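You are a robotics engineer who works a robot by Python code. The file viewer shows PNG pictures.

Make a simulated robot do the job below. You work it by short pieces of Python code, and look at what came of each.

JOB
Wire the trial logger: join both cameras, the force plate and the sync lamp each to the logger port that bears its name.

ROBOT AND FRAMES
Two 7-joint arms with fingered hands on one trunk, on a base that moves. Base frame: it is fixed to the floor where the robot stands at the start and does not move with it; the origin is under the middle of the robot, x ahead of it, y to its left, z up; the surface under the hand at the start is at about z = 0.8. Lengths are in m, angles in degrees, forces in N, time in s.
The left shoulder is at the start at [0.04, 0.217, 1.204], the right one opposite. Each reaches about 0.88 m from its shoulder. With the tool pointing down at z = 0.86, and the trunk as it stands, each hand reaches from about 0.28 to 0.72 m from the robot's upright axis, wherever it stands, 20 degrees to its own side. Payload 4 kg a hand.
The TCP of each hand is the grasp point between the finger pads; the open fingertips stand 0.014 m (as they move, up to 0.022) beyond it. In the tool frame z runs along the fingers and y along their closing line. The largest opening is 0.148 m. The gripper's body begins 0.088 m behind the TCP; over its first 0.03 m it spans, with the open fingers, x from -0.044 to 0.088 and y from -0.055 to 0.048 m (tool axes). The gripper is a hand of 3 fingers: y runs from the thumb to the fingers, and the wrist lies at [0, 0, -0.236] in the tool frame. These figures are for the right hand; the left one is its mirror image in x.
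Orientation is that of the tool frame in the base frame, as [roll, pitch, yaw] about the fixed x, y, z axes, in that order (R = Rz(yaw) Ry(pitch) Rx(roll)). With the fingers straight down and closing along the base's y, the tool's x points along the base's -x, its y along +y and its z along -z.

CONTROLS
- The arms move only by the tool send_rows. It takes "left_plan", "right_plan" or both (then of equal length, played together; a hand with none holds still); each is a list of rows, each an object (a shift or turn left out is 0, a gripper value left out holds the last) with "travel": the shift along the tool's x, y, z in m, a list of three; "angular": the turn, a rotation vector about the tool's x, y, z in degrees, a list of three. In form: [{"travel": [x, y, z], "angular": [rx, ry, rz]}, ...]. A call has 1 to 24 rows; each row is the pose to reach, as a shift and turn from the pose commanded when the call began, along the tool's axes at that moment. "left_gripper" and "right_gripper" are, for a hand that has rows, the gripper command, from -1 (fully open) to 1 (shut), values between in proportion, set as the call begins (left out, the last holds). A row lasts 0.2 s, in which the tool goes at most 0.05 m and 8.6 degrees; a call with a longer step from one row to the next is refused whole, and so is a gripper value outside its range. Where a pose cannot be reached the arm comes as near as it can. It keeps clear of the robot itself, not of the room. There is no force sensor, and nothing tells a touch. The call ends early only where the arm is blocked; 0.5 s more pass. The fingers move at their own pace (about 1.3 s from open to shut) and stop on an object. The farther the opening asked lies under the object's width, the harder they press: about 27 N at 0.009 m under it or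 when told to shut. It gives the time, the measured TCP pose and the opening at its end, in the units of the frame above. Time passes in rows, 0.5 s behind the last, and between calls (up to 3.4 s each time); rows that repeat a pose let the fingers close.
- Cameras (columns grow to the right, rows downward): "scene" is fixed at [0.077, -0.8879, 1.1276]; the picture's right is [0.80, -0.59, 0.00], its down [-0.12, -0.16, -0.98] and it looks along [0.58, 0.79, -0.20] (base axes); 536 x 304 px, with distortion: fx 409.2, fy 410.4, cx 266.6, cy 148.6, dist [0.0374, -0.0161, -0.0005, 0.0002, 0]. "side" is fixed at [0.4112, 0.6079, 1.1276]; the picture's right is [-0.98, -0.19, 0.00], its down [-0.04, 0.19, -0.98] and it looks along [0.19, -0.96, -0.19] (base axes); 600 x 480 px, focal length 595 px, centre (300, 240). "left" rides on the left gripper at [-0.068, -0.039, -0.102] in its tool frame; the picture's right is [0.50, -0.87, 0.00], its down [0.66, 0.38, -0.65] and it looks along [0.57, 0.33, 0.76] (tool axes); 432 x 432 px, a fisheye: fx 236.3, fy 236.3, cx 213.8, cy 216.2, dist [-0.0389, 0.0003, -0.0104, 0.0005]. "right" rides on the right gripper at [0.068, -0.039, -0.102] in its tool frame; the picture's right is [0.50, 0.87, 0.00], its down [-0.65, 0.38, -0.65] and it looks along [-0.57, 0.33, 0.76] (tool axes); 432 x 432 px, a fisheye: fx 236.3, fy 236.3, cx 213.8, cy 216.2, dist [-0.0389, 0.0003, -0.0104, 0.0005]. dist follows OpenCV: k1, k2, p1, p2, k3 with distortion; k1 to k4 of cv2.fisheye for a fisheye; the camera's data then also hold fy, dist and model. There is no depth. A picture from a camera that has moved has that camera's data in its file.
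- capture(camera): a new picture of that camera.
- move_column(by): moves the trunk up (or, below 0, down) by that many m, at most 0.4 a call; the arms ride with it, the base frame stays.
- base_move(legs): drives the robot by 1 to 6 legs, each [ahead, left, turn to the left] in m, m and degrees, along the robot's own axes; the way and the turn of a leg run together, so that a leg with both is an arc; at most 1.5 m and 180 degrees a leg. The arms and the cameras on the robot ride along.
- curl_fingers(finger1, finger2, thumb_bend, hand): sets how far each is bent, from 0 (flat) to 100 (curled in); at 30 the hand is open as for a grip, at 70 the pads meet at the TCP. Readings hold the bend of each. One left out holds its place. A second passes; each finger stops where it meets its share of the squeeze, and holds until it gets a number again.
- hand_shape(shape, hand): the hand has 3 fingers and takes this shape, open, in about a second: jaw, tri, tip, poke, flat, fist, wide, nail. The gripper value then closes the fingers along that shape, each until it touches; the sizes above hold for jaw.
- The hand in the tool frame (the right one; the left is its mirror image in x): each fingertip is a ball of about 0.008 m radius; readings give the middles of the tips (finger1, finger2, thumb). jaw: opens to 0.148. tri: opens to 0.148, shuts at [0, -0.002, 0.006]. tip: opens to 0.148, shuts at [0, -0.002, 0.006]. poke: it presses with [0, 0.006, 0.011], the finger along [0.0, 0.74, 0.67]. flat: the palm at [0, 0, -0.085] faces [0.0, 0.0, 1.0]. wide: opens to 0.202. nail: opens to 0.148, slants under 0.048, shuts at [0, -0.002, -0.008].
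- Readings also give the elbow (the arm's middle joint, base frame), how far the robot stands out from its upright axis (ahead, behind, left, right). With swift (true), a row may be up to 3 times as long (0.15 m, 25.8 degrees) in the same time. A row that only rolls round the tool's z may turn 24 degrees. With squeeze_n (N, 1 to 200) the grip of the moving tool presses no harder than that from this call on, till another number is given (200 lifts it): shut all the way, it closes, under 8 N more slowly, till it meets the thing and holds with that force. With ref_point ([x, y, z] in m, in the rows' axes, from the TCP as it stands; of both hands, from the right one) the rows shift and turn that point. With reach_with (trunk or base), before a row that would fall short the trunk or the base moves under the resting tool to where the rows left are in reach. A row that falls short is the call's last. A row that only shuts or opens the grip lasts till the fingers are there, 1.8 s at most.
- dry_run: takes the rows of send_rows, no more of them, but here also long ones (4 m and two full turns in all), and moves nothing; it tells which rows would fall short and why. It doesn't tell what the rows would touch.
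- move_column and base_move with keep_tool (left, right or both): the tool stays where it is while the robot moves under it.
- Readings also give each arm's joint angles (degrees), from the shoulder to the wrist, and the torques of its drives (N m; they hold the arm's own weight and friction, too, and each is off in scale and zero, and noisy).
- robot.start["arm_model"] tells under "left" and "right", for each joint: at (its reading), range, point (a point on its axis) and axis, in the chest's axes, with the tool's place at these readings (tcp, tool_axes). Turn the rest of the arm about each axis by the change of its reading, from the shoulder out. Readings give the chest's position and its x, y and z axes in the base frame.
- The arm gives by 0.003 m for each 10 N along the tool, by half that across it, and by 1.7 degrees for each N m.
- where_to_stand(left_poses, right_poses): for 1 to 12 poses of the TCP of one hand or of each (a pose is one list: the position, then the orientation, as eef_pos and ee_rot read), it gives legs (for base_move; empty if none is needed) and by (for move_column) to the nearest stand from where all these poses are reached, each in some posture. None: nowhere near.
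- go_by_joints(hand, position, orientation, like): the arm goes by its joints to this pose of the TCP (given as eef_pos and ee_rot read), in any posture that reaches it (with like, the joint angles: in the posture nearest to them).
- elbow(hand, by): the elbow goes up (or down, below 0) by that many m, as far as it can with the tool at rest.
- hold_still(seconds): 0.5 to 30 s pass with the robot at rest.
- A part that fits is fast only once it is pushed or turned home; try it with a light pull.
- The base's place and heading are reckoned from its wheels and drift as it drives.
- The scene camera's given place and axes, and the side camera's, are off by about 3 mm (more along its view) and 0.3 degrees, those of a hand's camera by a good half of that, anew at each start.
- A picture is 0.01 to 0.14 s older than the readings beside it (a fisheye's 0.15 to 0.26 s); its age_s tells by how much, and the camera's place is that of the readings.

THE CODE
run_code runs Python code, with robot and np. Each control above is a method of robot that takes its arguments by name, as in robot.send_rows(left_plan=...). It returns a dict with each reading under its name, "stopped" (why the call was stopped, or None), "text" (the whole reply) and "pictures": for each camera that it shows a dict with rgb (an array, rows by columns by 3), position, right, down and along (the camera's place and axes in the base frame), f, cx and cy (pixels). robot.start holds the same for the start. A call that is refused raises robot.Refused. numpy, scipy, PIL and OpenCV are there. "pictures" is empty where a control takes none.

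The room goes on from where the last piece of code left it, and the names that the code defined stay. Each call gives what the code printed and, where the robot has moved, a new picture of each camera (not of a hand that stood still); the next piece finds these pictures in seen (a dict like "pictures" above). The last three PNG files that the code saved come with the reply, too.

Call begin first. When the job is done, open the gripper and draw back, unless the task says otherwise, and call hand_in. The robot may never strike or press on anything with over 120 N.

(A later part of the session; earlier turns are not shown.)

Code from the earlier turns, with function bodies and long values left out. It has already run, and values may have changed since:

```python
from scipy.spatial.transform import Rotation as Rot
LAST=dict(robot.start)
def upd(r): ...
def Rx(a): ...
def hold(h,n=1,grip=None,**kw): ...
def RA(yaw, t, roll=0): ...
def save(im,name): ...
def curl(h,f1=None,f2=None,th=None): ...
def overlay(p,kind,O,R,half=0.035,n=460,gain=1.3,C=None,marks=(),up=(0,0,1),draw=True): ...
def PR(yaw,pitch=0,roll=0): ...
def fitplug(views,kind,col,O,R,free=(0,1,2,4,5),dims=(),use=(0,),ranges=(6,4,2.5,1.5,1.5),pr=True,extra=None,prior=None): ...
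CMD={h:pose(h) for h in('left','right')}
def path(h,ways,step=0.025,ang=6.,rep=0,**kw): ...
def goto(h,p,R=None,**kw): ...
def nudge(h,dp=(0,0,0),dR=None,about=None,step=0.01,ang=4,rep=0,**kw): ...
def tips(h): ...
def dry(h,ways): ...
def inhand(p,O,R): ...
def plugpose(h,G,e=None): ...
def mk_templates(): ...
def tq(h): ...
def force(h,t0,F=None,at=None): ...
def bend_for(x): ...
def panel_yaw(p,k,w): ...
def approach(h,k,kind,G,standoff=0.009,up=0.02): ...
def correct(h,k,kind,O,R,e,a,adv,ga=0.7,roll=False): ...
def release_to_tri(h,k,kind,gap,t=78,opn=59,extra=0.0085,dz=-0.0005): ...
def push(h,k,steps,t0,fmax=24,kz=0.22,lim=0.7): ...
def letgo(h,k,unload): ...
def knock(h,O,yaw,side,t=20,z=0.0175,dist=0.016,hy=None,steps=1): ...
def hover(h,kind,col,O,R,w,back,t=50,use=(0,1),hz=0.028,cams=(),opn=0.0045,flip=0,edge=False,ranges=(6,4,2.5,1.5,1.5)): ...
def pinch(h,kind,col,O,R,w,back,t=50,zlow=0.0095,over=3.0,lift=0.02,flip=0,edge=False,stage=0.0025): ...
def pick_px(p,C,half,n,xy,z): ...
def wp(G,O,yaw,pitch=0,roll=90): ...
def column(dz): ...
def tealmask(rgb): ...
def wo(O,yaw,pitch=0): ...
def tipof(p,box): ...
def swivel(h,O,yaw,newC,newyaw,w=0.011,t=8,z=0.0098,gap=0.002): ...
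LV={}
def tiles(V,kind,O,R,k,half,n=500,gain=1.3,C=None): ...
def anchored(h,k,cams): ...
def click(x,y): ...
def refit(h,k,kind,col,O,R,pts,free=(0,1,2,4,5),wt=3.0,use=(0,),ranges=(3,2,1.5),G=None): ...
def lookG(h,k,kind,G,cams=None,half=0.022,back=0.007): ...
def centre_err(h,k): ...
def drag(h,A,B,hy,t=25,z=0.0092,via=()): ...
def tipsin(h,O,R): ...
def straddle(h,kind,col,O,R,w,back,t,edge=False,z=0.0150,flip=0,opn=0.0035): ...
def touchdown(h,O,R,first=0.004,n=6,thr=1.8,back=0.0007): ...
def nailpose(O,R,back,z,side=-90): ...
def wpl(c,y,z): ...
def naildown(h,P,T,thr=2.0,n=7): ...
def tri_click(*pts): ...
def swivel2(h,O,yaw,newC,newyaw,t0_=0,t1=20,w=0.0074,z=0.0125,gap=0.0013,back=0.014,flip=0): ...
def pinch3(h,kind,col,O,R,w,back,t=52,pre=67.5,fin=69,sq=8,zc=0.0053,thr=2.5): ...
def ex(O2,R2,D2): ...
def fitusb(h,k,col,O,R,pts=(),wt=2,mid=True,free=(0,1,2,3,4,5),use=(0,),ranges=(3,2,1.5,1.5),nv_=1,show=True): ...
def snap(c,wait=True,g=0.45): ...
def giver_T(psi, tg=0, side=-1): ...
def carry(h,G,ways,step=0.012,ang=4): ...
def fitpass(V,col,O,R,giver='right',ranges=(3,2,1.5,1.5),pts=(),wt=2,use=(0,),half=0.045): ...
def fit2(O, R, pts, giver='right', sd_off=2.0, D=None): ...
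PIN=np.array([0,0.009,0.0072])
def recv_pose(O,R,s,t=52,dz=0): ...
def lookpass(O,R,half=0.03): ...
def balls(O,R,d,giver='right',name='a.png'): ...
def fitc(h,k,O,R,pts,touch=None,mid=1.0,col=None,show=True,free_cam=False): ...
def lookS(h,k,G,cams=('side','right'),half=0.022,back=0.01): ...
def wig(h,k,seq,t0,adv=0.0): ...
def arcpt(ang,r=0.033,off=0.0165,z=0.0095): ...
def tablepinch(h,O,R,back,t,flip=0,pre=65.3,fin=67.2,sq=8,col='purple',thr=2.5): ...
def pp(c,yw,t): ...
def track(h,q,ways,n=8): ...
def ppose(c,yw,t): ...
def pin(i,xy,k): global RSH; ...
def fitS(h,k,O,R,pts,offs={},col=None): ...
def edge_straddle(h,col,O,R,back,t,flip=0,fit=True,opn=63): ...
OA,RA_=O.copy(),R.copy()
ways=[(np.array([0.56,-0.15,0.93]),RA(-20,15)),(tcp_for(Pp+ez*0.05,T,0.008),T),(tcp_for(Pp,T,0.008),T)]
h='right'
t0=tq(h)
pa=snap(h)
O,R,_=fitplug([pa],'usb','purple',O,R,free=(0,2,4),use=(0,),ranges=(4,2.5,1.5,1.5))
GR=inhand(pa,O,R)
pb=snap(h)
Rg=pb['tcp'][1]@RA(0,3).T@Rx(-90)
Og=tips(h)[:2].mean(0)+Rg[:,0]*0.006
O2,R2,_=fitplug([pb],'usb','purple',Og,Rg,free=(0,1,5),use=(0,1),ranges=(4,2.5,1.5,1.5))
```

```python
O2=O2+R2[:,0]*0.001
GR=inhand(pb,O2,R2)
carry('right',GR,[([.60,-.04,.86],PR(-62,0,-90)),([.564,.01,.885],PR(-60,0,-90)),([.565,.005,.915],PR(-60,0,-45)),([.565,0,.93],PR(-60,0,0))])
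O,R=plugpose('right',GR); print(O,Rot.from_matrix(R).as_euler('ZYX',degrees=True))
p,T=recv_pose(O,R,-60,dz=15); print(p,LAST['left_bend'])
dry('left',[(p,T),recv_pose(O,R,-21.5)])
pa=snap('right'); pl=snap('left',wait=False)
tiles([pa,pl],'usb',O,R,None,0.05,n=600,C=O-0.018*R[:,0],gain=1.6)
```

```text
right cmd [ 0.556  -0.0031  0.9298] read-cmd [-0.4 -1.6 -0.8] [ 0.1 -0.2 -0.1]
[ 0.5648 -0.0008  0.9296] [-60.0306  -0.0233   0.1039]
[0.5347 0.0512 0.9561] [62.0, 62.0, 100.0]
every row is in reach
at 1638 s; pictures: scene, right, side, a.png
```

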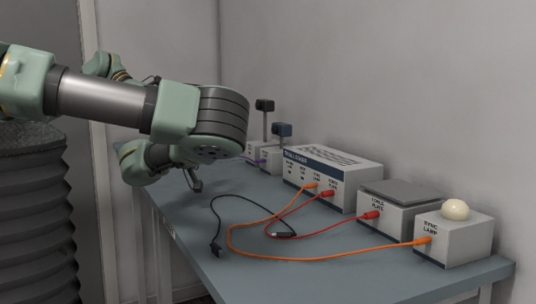

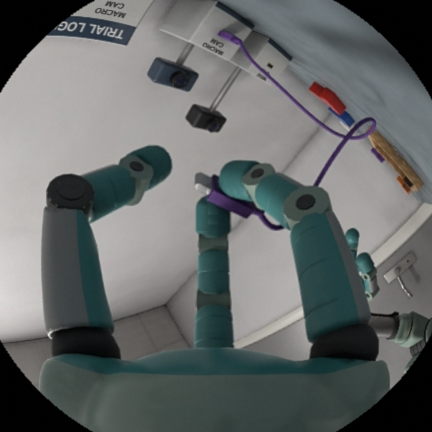

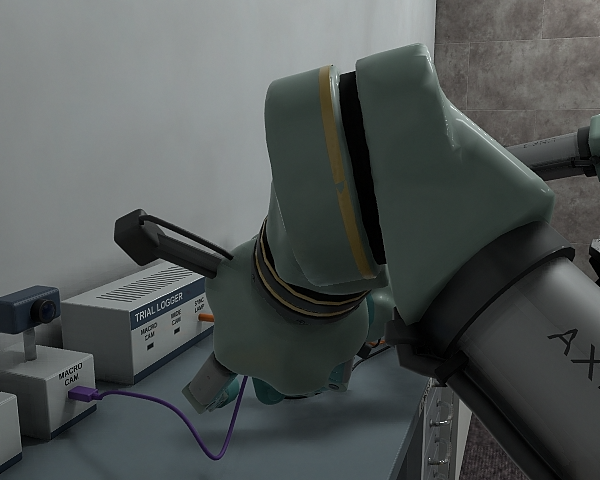

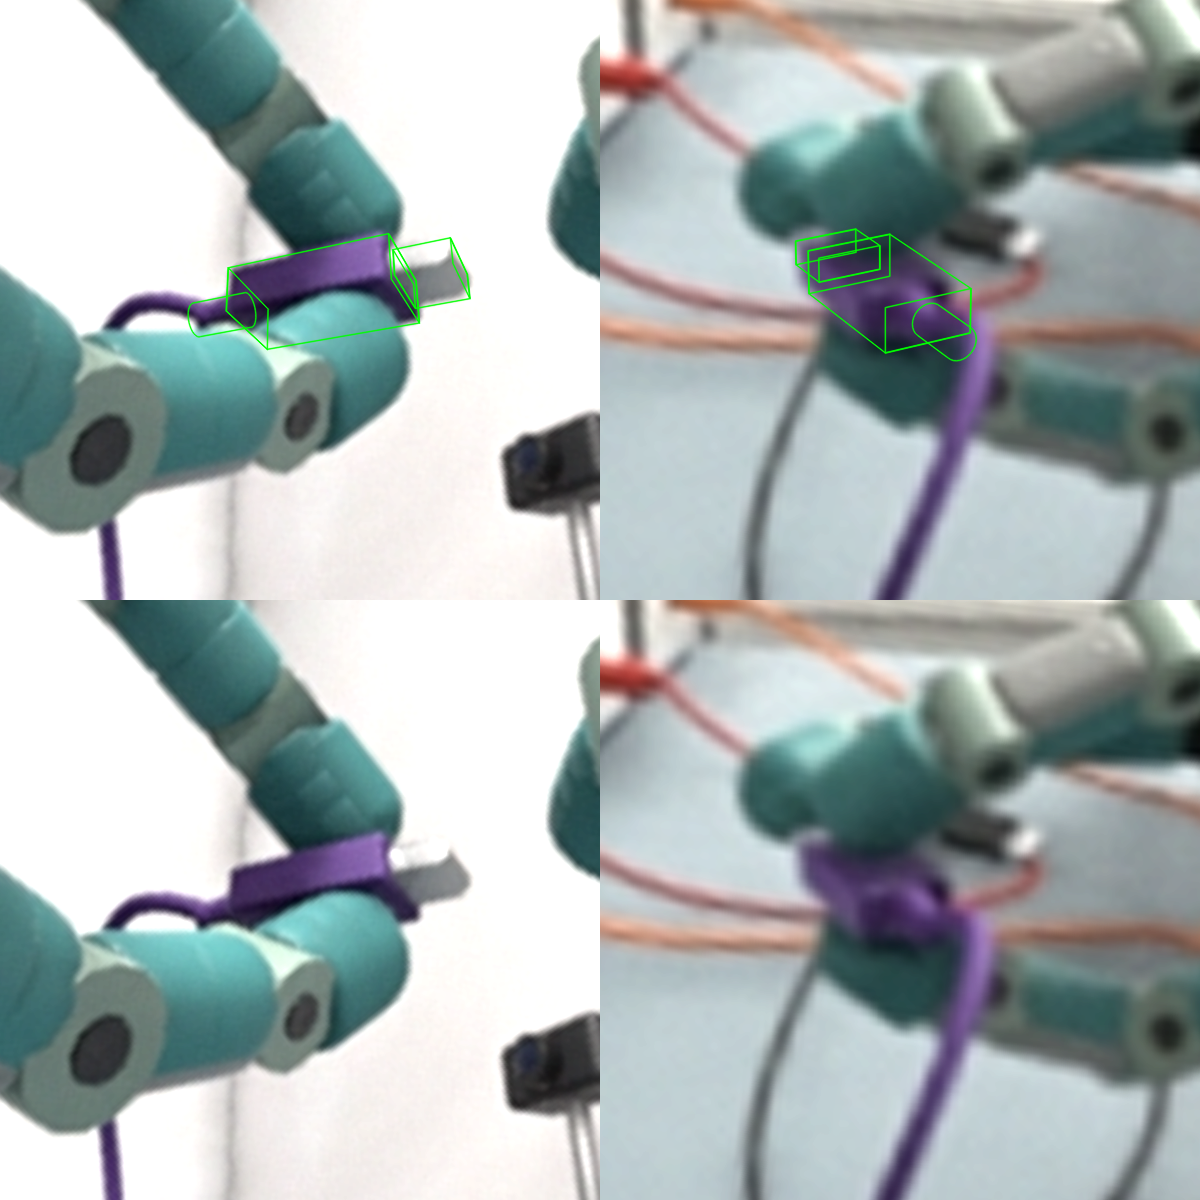

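```python
p,T=recv_pose(O,R,-55,dz=20)
goto('left',p,T)
lookpass(O,R,0.04)
```

```text
left cmd [0.5373 0.0469 0.9612] read-cmd [ 0.5 -0.   0.8] [ 0.2  0.1 -0.1]
[[-56.9, 18.6, 19.3], [-57.2, -20.2, 19.4]] [62.0, 62.0, 100.0] [67.0, 67.0, 56.0]
at 1640 s; pictures: scene, right, left, side, a.png
```

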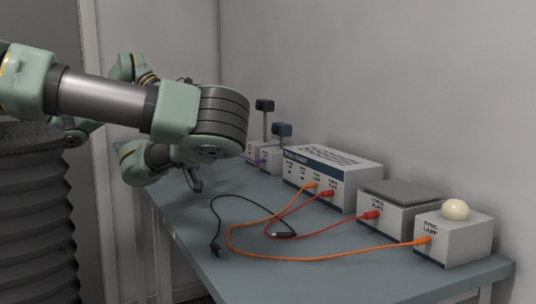

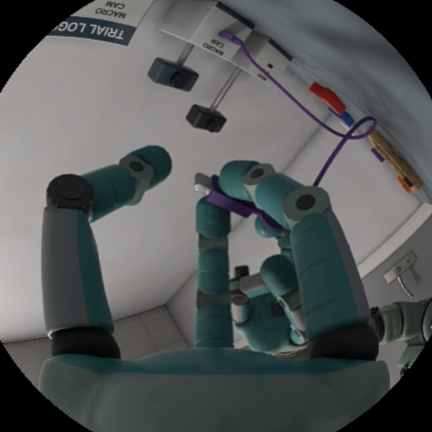

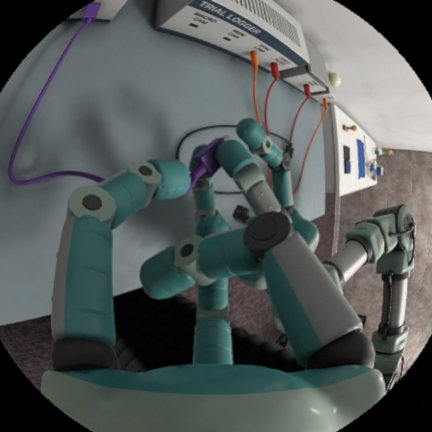

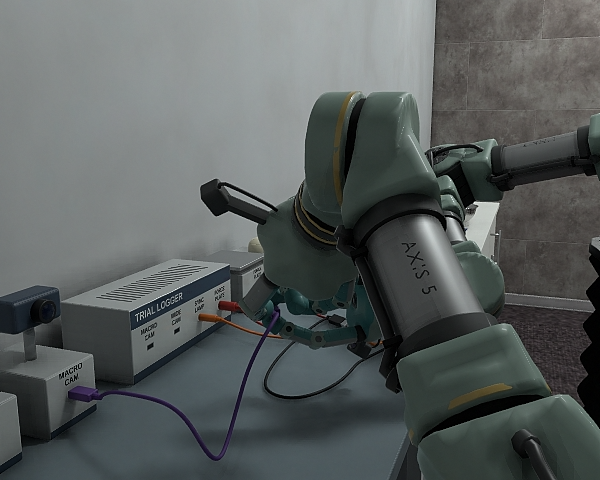

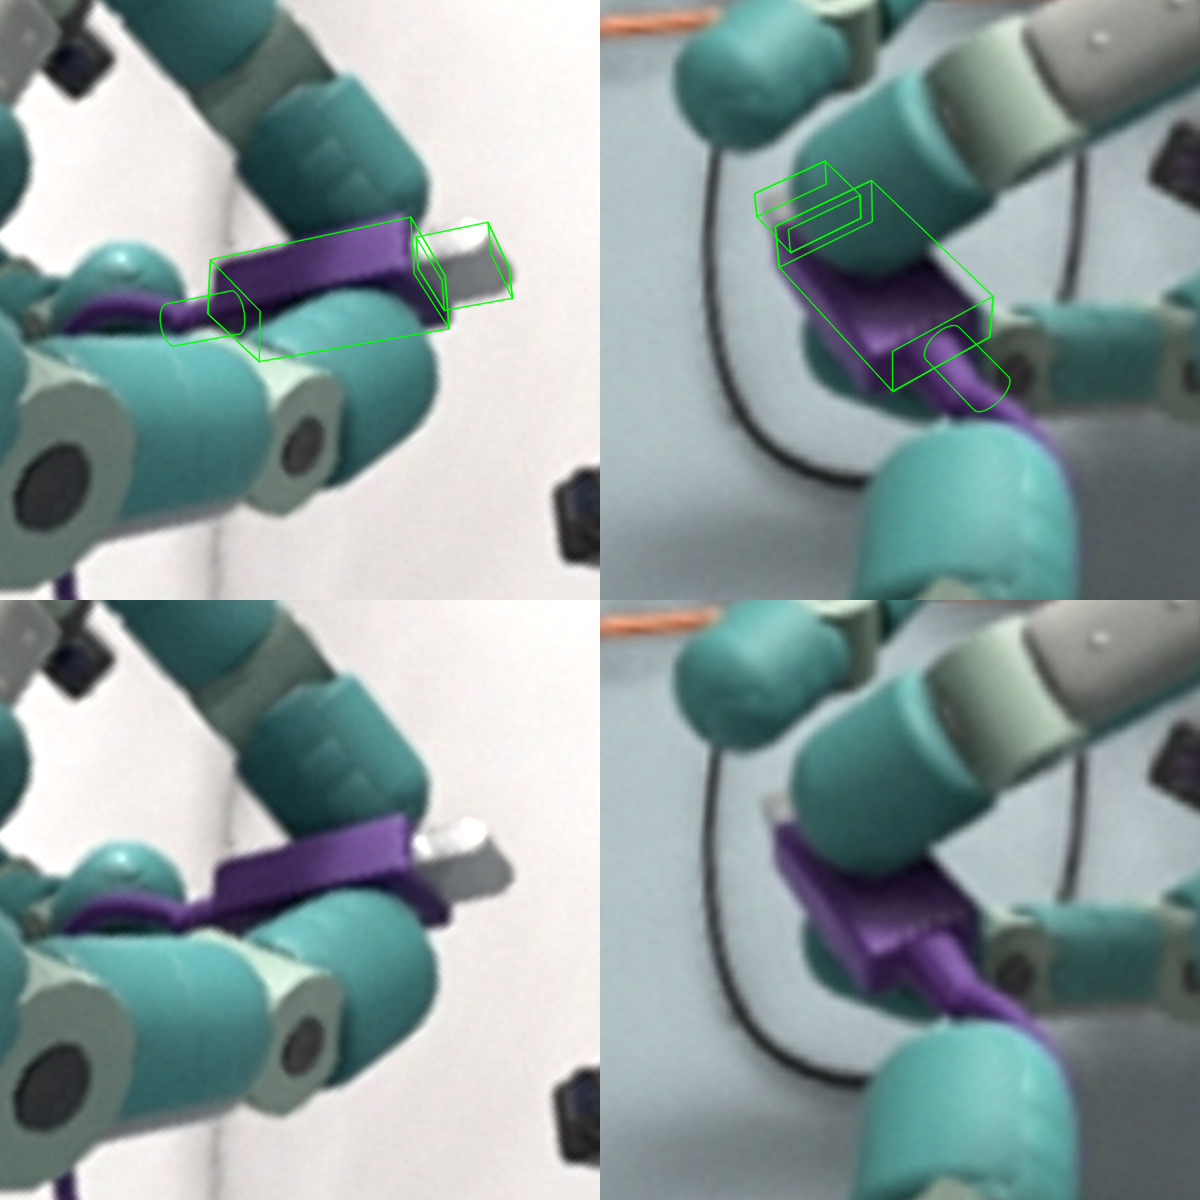

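```python
pts=[((408,214),(0,-8,4)),((216,262),(-27.5,-8,4)),((451,322),(0,8,-4)),((868,352),(-27.5,8,4)),((868,390),(-27.5,8,-4)),((978,302),(-27.5,-8,4)),((775,228),(0,8,4)),((778,262),(0,8,-4))]
O,R,d=fit2(O,R,pts)
goto('left',*recv_pose(O,R,-36,dz=6),step=0.006)
lookpass(O,R,0.03); balls(O,R,d,name='c.png')
```

```text
O [ 0.5646 -0.0019  0.9286] ypr [-66.    1.6  -0.5] offset [-0.2  0.6  1.1] res px [ 0.4  0.4 -0.1  0.1 -0.3 -1.   0.2  0.1 -0.3  0.6 -0.2 -0.1  1.  -0.5 -0.3 -0. ] sd [0.3 1.3 1.5 1.7 0.9 0.9 0.8 1.4 1.4]
right tips [[-7.8, -1.0, -10.0], [-6.6, -2.0, 9.6]]
left tips [[-60.0, 12.9, 18.8], [-56.3, -25.7, 18.5]]
left cmd [0.5502 0.0308 0.947 ] read-cmd [-0.3  0.7 -0.8] [-0.  -0.1  0.2]
[[-38.2, 18.8, 4.4], [-38.5, -20.0, 4.5]] [62.0, 62.0, 100.0] [67.0, 67.0, 56.0]
at 1642 s; pictures: scene, left, side, b.png, a.png, c.png
```

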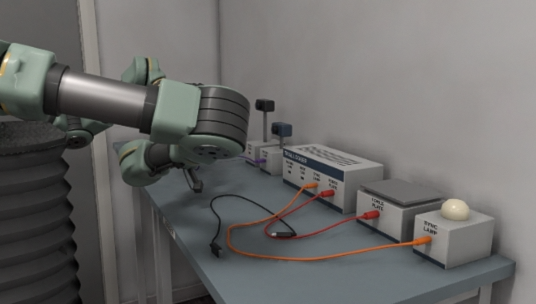

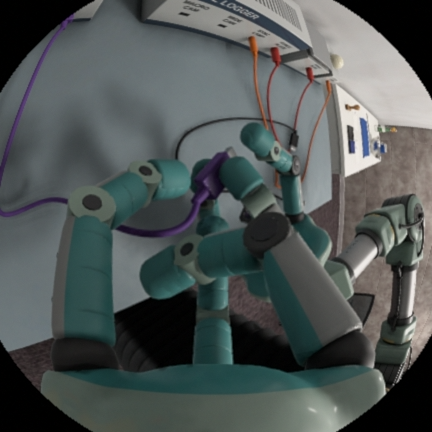

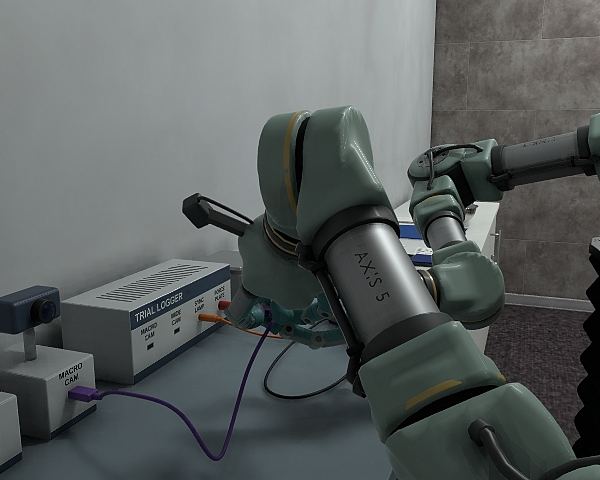

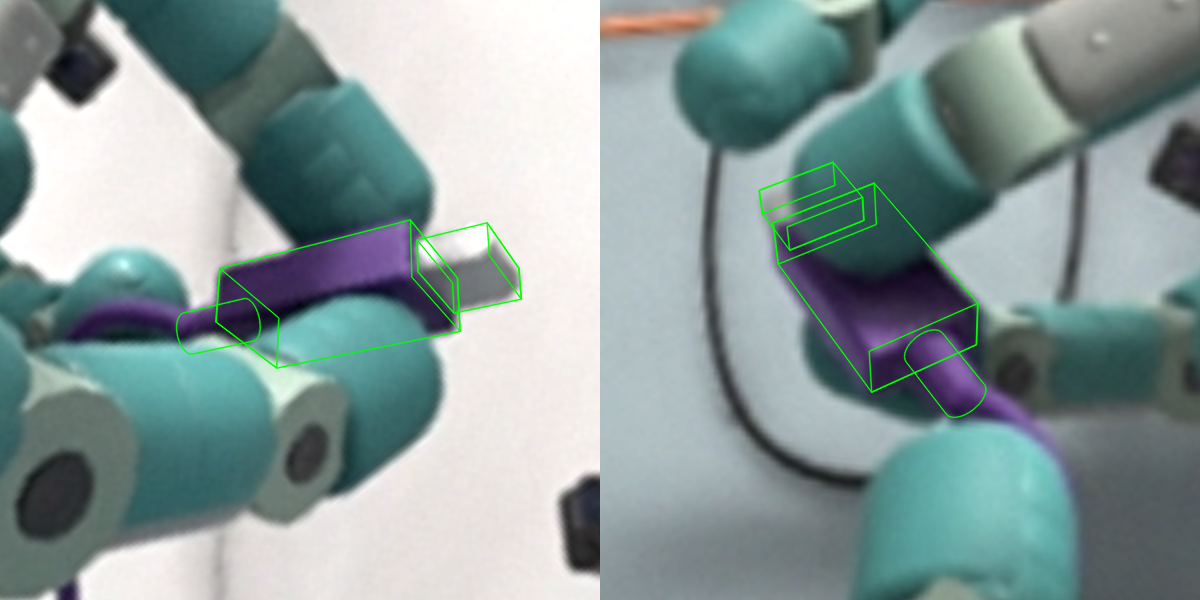

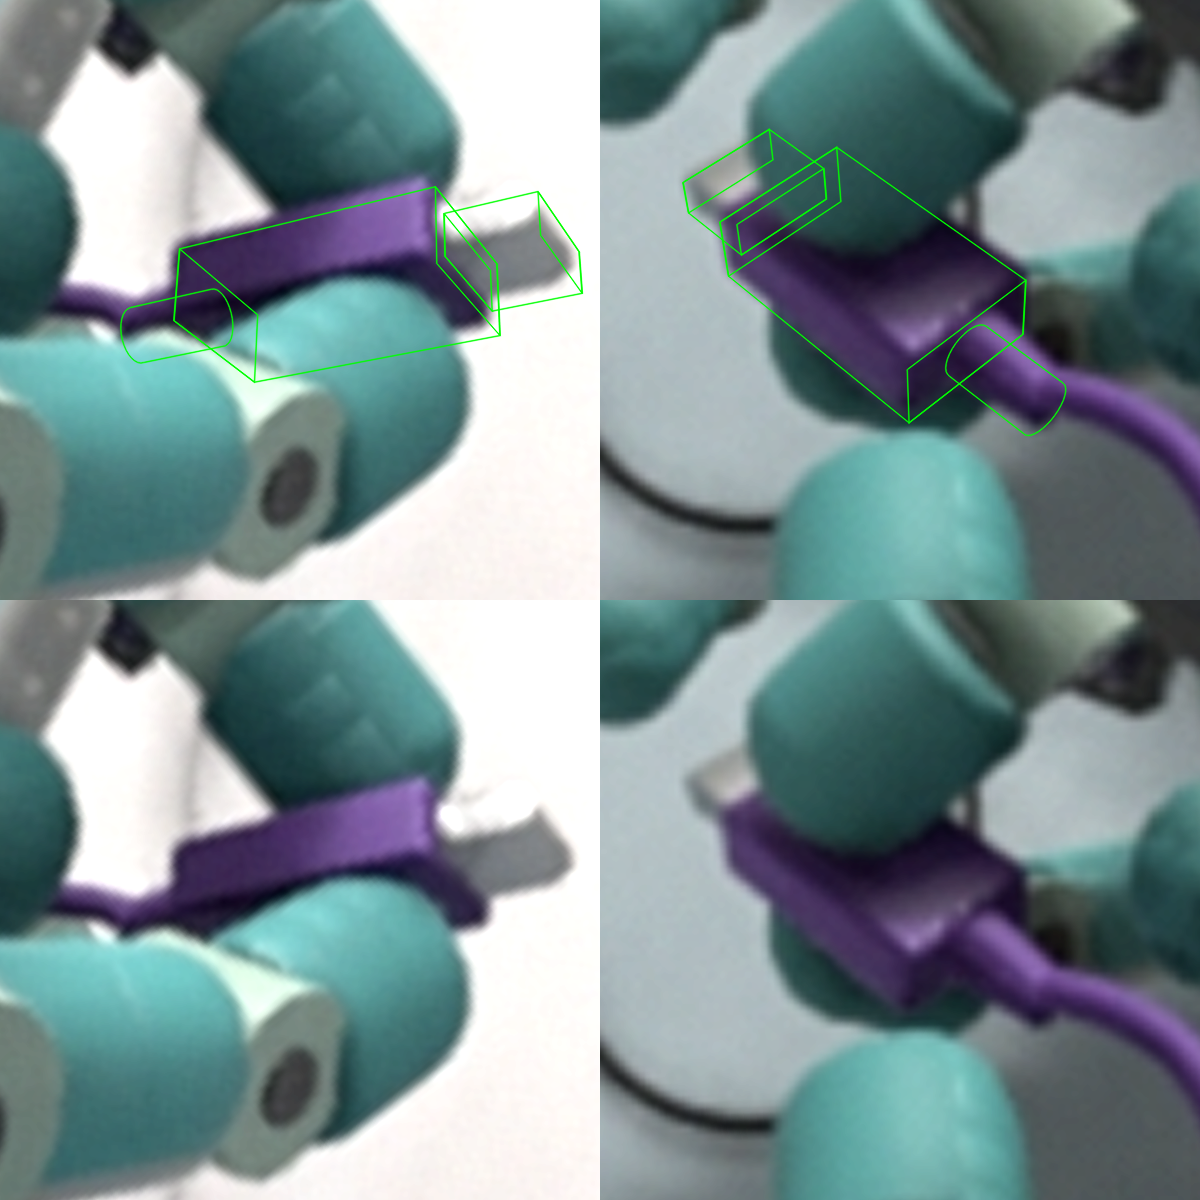

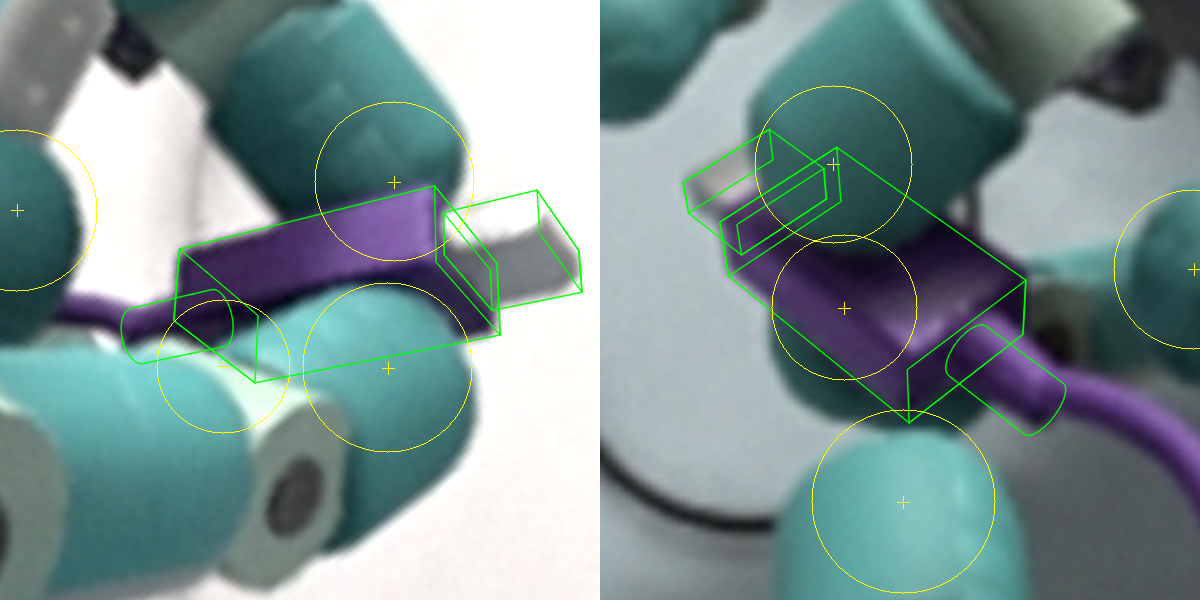

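```python
pts=[((428,178),(0,-8,4)),((175,245),(-27.5,-8,4)),((490,320),(0,8,-4)),((908,355),(-27.5,8,4)),((908,410),(-27.5,8,-4)),((1025,274),(-27.5,-8,4)),((722,217),(0,8,4)),((728,268),(0,8,-4))]
O,R,d=fit2(O,R,pts)
goto('left',*recv_pose(O,R,-30,dz=1),step=0.004,pr=False)
goto('left',*recv_pose(O,R,-20.5,dz=0),step=0.003)
lookpass(O,R,0.03); balls(O,R,d,name='c.png')
```

```text
O [ 0.5642 -0.0033  0.928 ] ypr [-65.7   1.4   2. ] offset [0.1 1.9 1.7] res px [ 0.1 -0.1 -0.1  0.8 -0.1 -0.6 -0.3  0.1 -0.3 -0.   0.1  0.   0.8 -0.   0.1 -0.1] sd [0.4 1.1 1.3 1.5 1.  0.8 1.  1.5 1.4]
right tips [[-7.9, -1.3, -9.9], [-6.6, -1.5, 9.6]]
left tips [[-39.2, 20.1, 4.2], [-39.6, -18.7, 6.0]]
left cmd [0.5553 0.0151 0.9398] read-cmd [-0.9  0.2 -1.6] [-0.3 -0.1 -0.1]
[[-22.6, 18.0, -1.8], [-23.0, -20.8, -1.7]] [62.0, 62.0, 100.0] [67.0, 67.0, 56.0]
at 1646 s; pictures: scene, left, side, b.png, a.png, c.png
```

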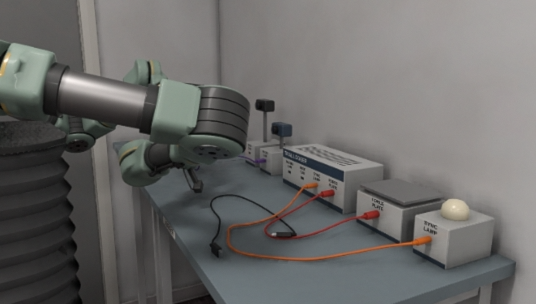

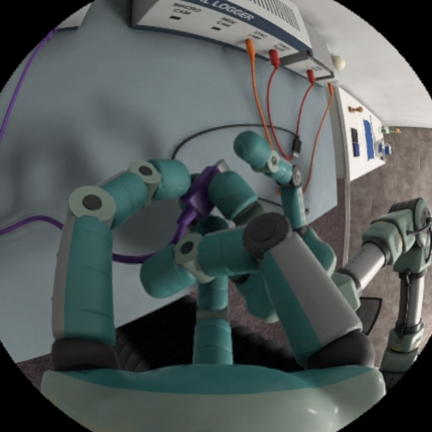

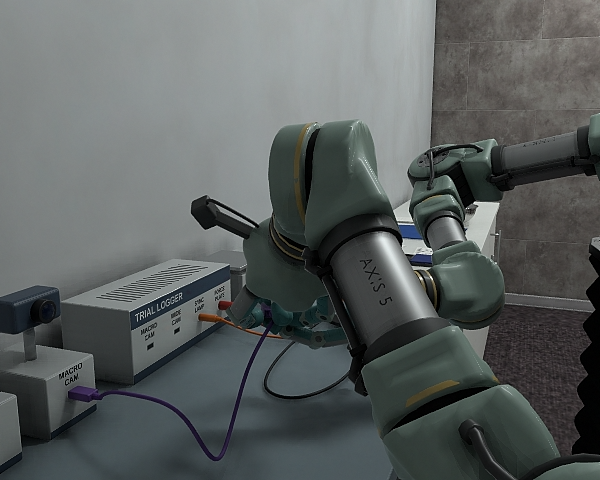

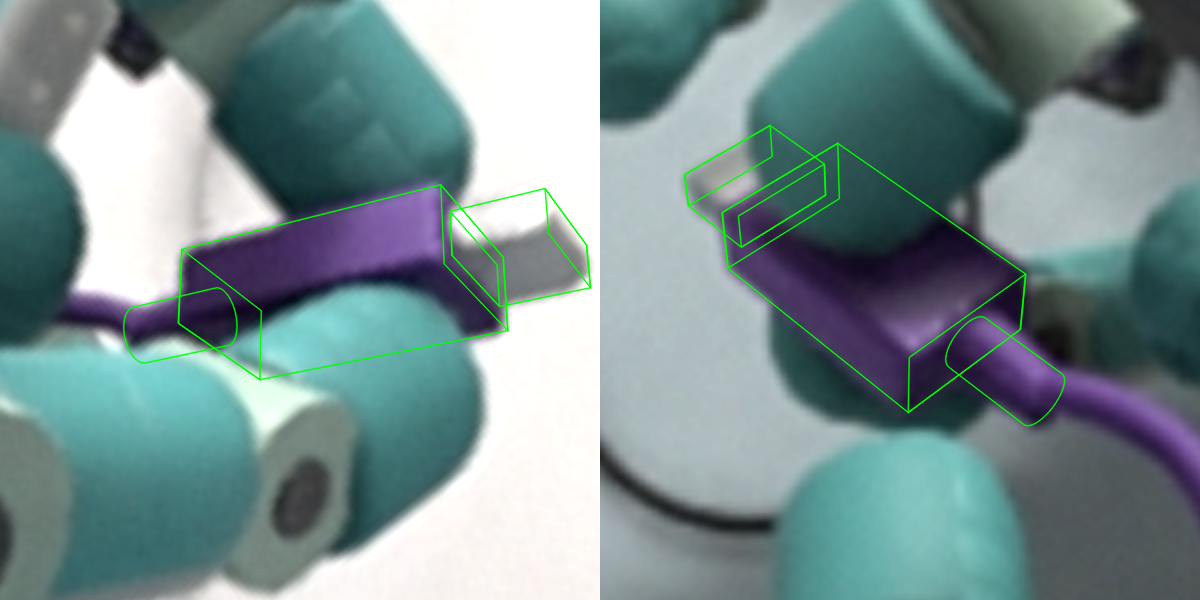

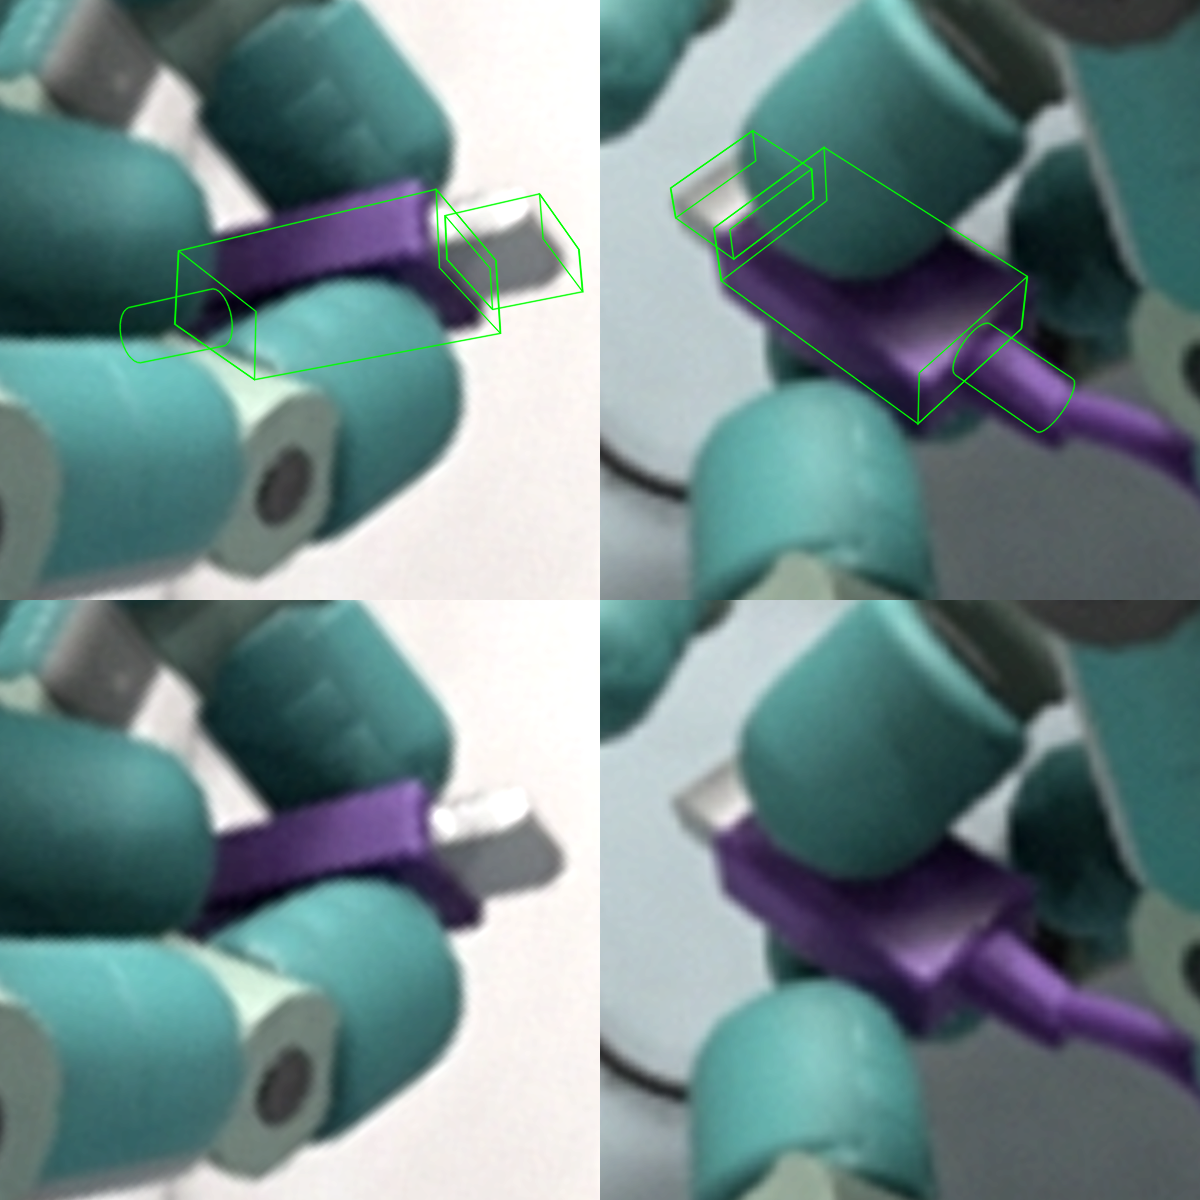

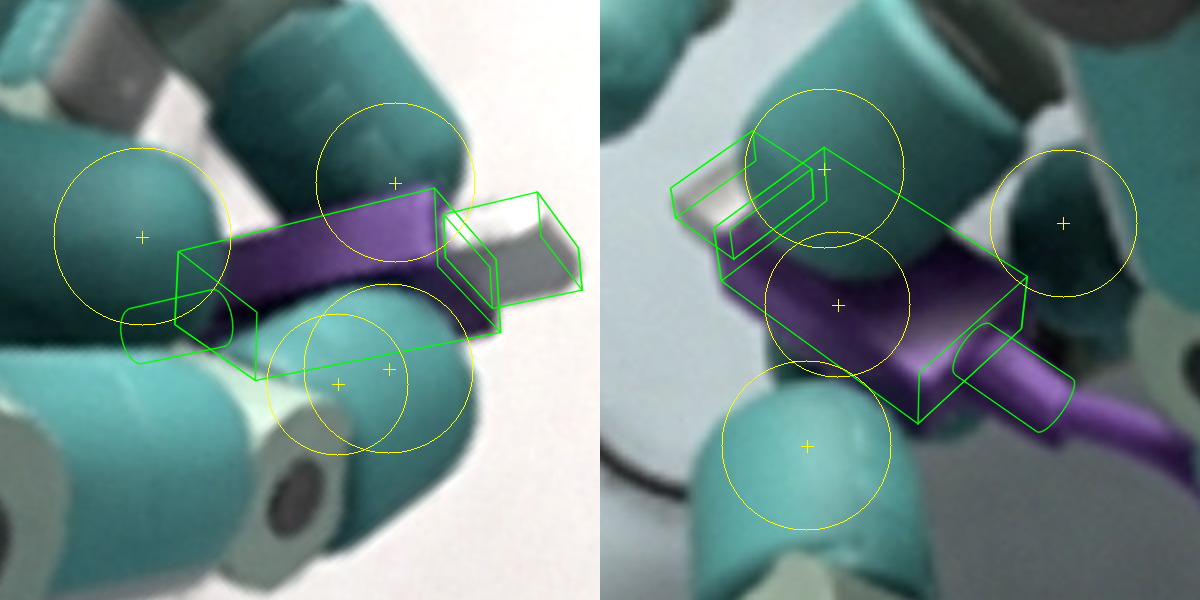

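```python
pts=[((420,180),(0,-8,4)),((484,320),(0,8,-4)),((922,383),(-27.5,8,4)),((922,436),(-27.5,8,-4)),((1033,286),(-27.5,-8,4)),((717,238),(0,8,4)),((724,290),(0,8,-4))]
O1,R1,d1=fit2(O,R,pts)
print(PIN,(O1-O)@R*1000)
P,T=LV['V'][1]['tcp']; print('PIN in plug',(P+T@PIN-O1)@R1*1000, (CMD['left'][0]+CMD['left'][1]@PIN-O1)@R1*1000)
```

```text
O [ 0.5644 -0.0014  0.9286] ypr [-66.2   2.3   2.2] offset [-0.4 -0.1  1.3] res px [-0.   0.1  0.1 -0.2 -0.1  0.1  0.1 -0.  -0.   0.   0.2 -0.1 -0.1  0. ] sd [0.3 0.8 1.  1.3 1.2 0.8 1.1 1.2 1.1]
right tips [[-7.7, -1.2, -10.2], [-6.7, -1.3, 9.4]]
left tips [[-21.0, 16.8, -2.6], [-21.0, -22.0, -2.3]]
[0.     0.009  0.0072] [-1.6936  1.0178  0.5018]
PIN in plug [-18.9505  -1.555   -1.454 ] [-18.8522  -1.3182  -0.9959]
at 1646 s; pictures: b.png
```

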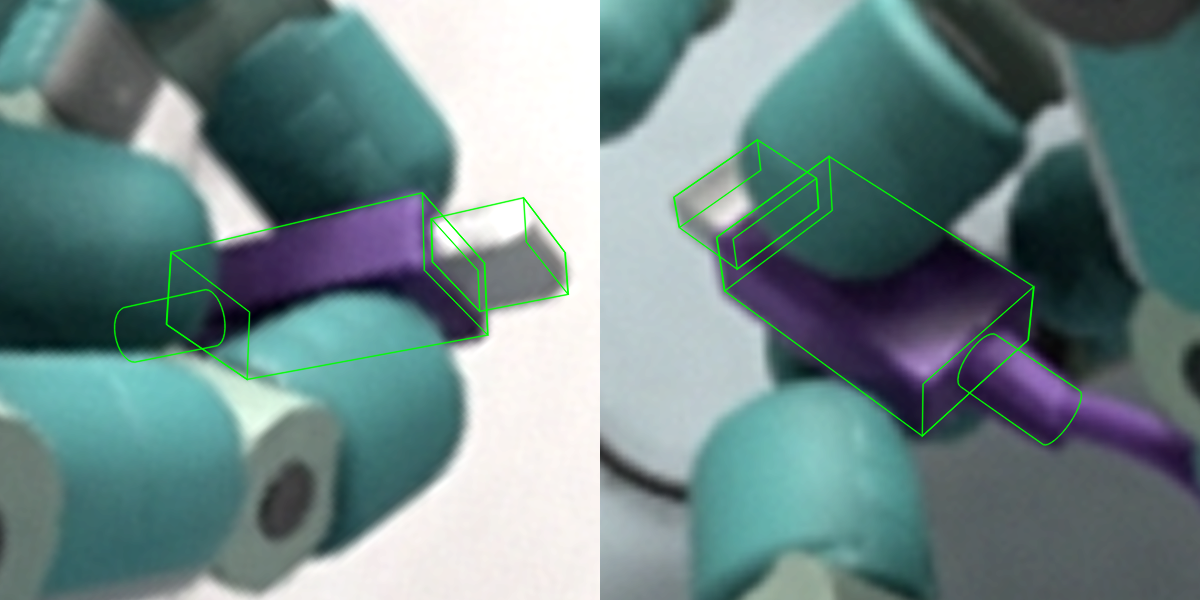

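```python
O=(O+O1)/2; R=R1; d=(d+d1)/2
nudge('left',R[:,1]*0.0008,pr=False)
hold('left',1,squeeze_n=16)
curl('left',64,64); curl('left',67.5,67.5)
lookpass(O,R,0.03); balls(O,R,d,name='c.png')
```

```text
bend [64.0, 64.0, 100.0] tips [[-0.0171, 0.0097, 0.0062], [0.0174, 0.0095, 0.0061], [0.0002, 0.0292, -0.0387]] w 0.0362
bend [64.0, 66.0, 100.0] tips [[-0.0145, 0.008, 0.008], [0.0119, 0.0075, 0.0067], [0.0002, 0.0292, -0.0387]] w 0.0383
[[-19.3, 14.5, -0.6], [-19.8, -11.9, 0.7]] [64.0, 66.0, 100.0] [67.0, 68.0, 56.0]
at 1652 s; pictures: scene, side, a.png, c.png
```

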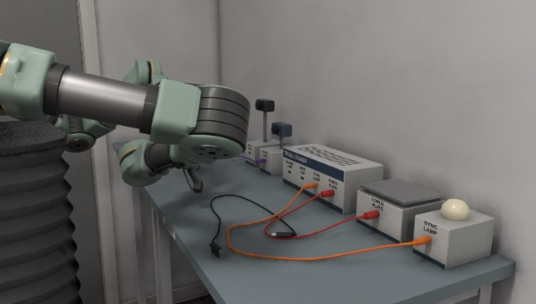

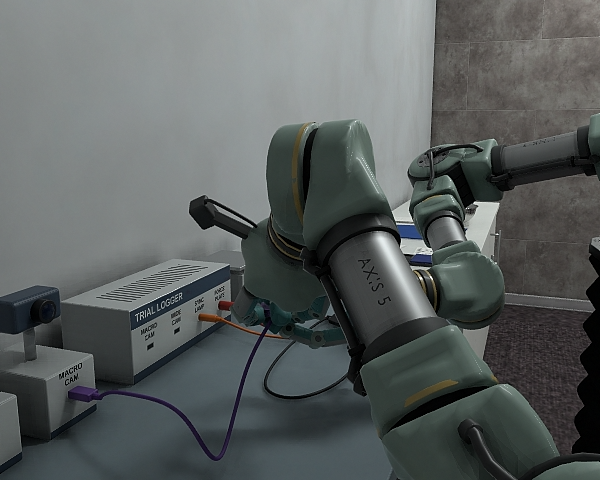

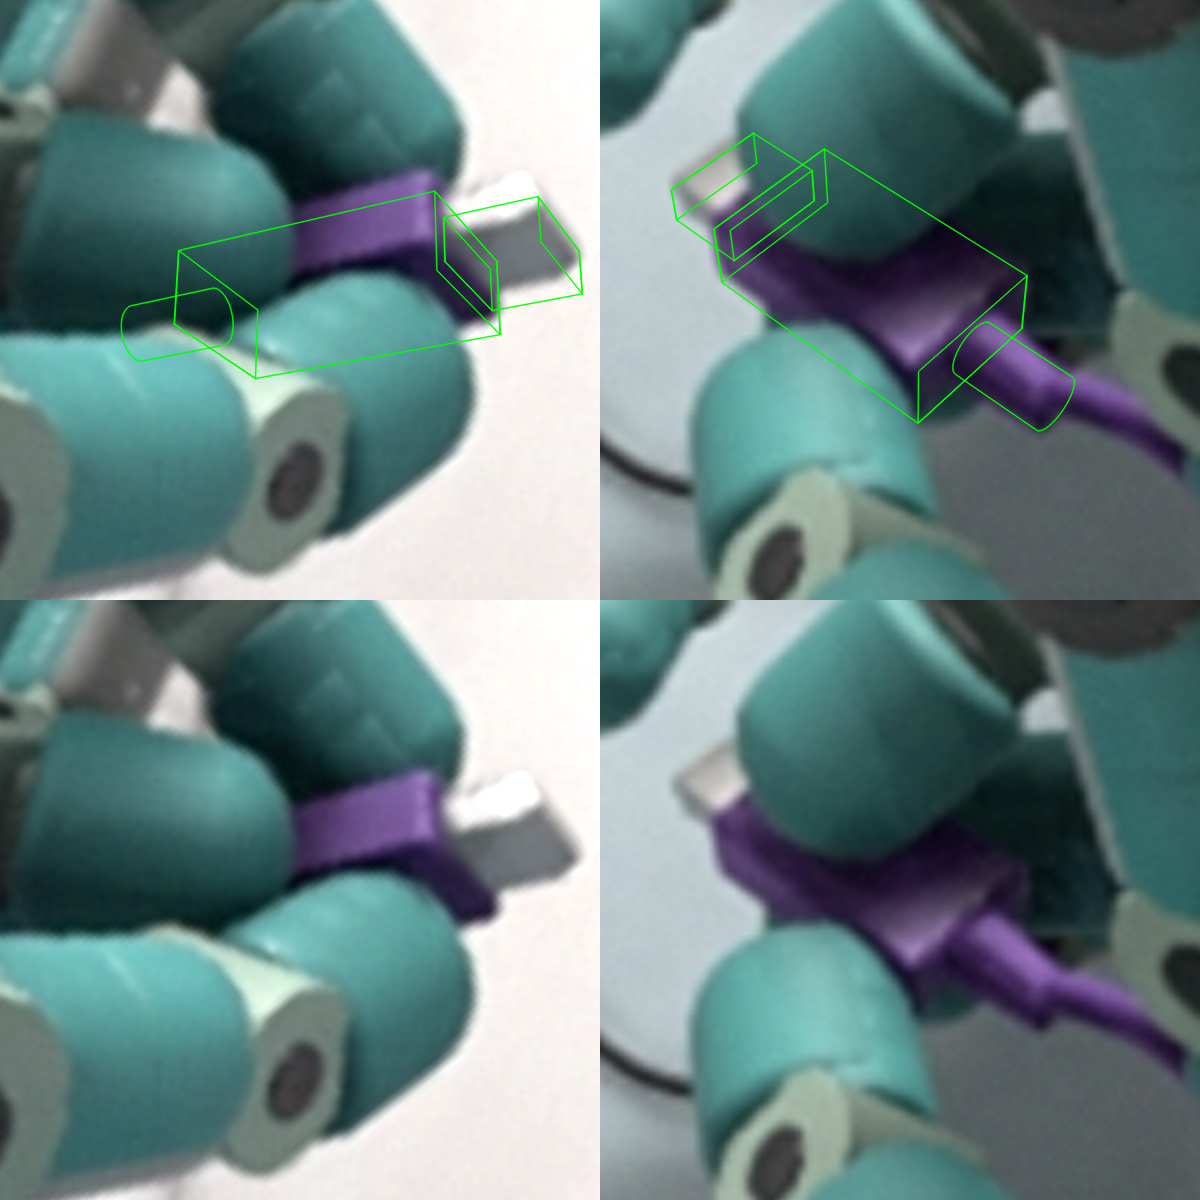

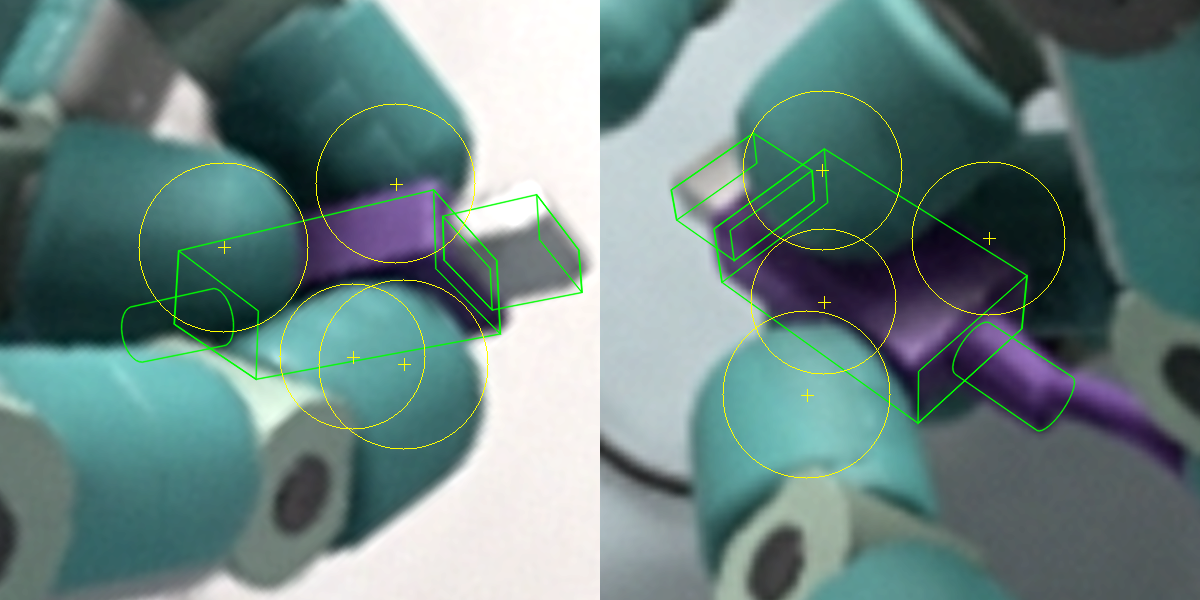

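```python
GL=inhand(LV['V'][1],O+R[:,2]*0.001,R)
curl('right',65,65); curl('right',61,61)
nudge('right',R[:,0]*0.006-R[:,1]*0.012,step=0.004,pr=False)
nudge('right',R[:,0]*0.02-R[:,1]*0.035,step=0.01,pr=False)
h='left'
pl=snap('left',g=0.35); pa=snap('right',wait=False,g=0.35)
O,R=plugpose(h,GL,pl['tcp'])
tiles([pl,pa],'usb',O,R,None,0.03,n=600,C=O-0.012*R[:,0],gain=1.6)
G,O,R,_,_=fitusb('left',None,'purple',O,R); print(LAST['left_bend'],LAST['left_joint angles'],LAST['left_elbow'])
```

```text
bend [65.0, 65.0, 56.0] tips [[0.0148, 0.008, 0.0067], [-0.0145, 0.0075, 0.0063], [0.0004, -0.0331, 0.0058]] w 0.0301
bend [61.0, 61.0, 56.0] tips [[0.021, 0.0121, 0.0059], [-0.0209, 0.0123, 0.0058], [0.0004, -0.0331, 0.0058]] w 0.0359
O [ 0.5642 -0.0021  0.9322] ypr [-68.1   3.2  -2.2] {} n [60] med 0.10 sd [0.32 0.26 0.38 2.22 1.39 1.18]
res [] pinch centre in plug [-18.2  -0.1  -3.6]
[64.0, 66.0, 100.0] [51.6, 24.4, -36.6, 107.6, 94.3, -93.3, -161.9] [0.3235, 0.349, 0.9283]
at 1658 s; pictures: scene, right, side, a.png
```

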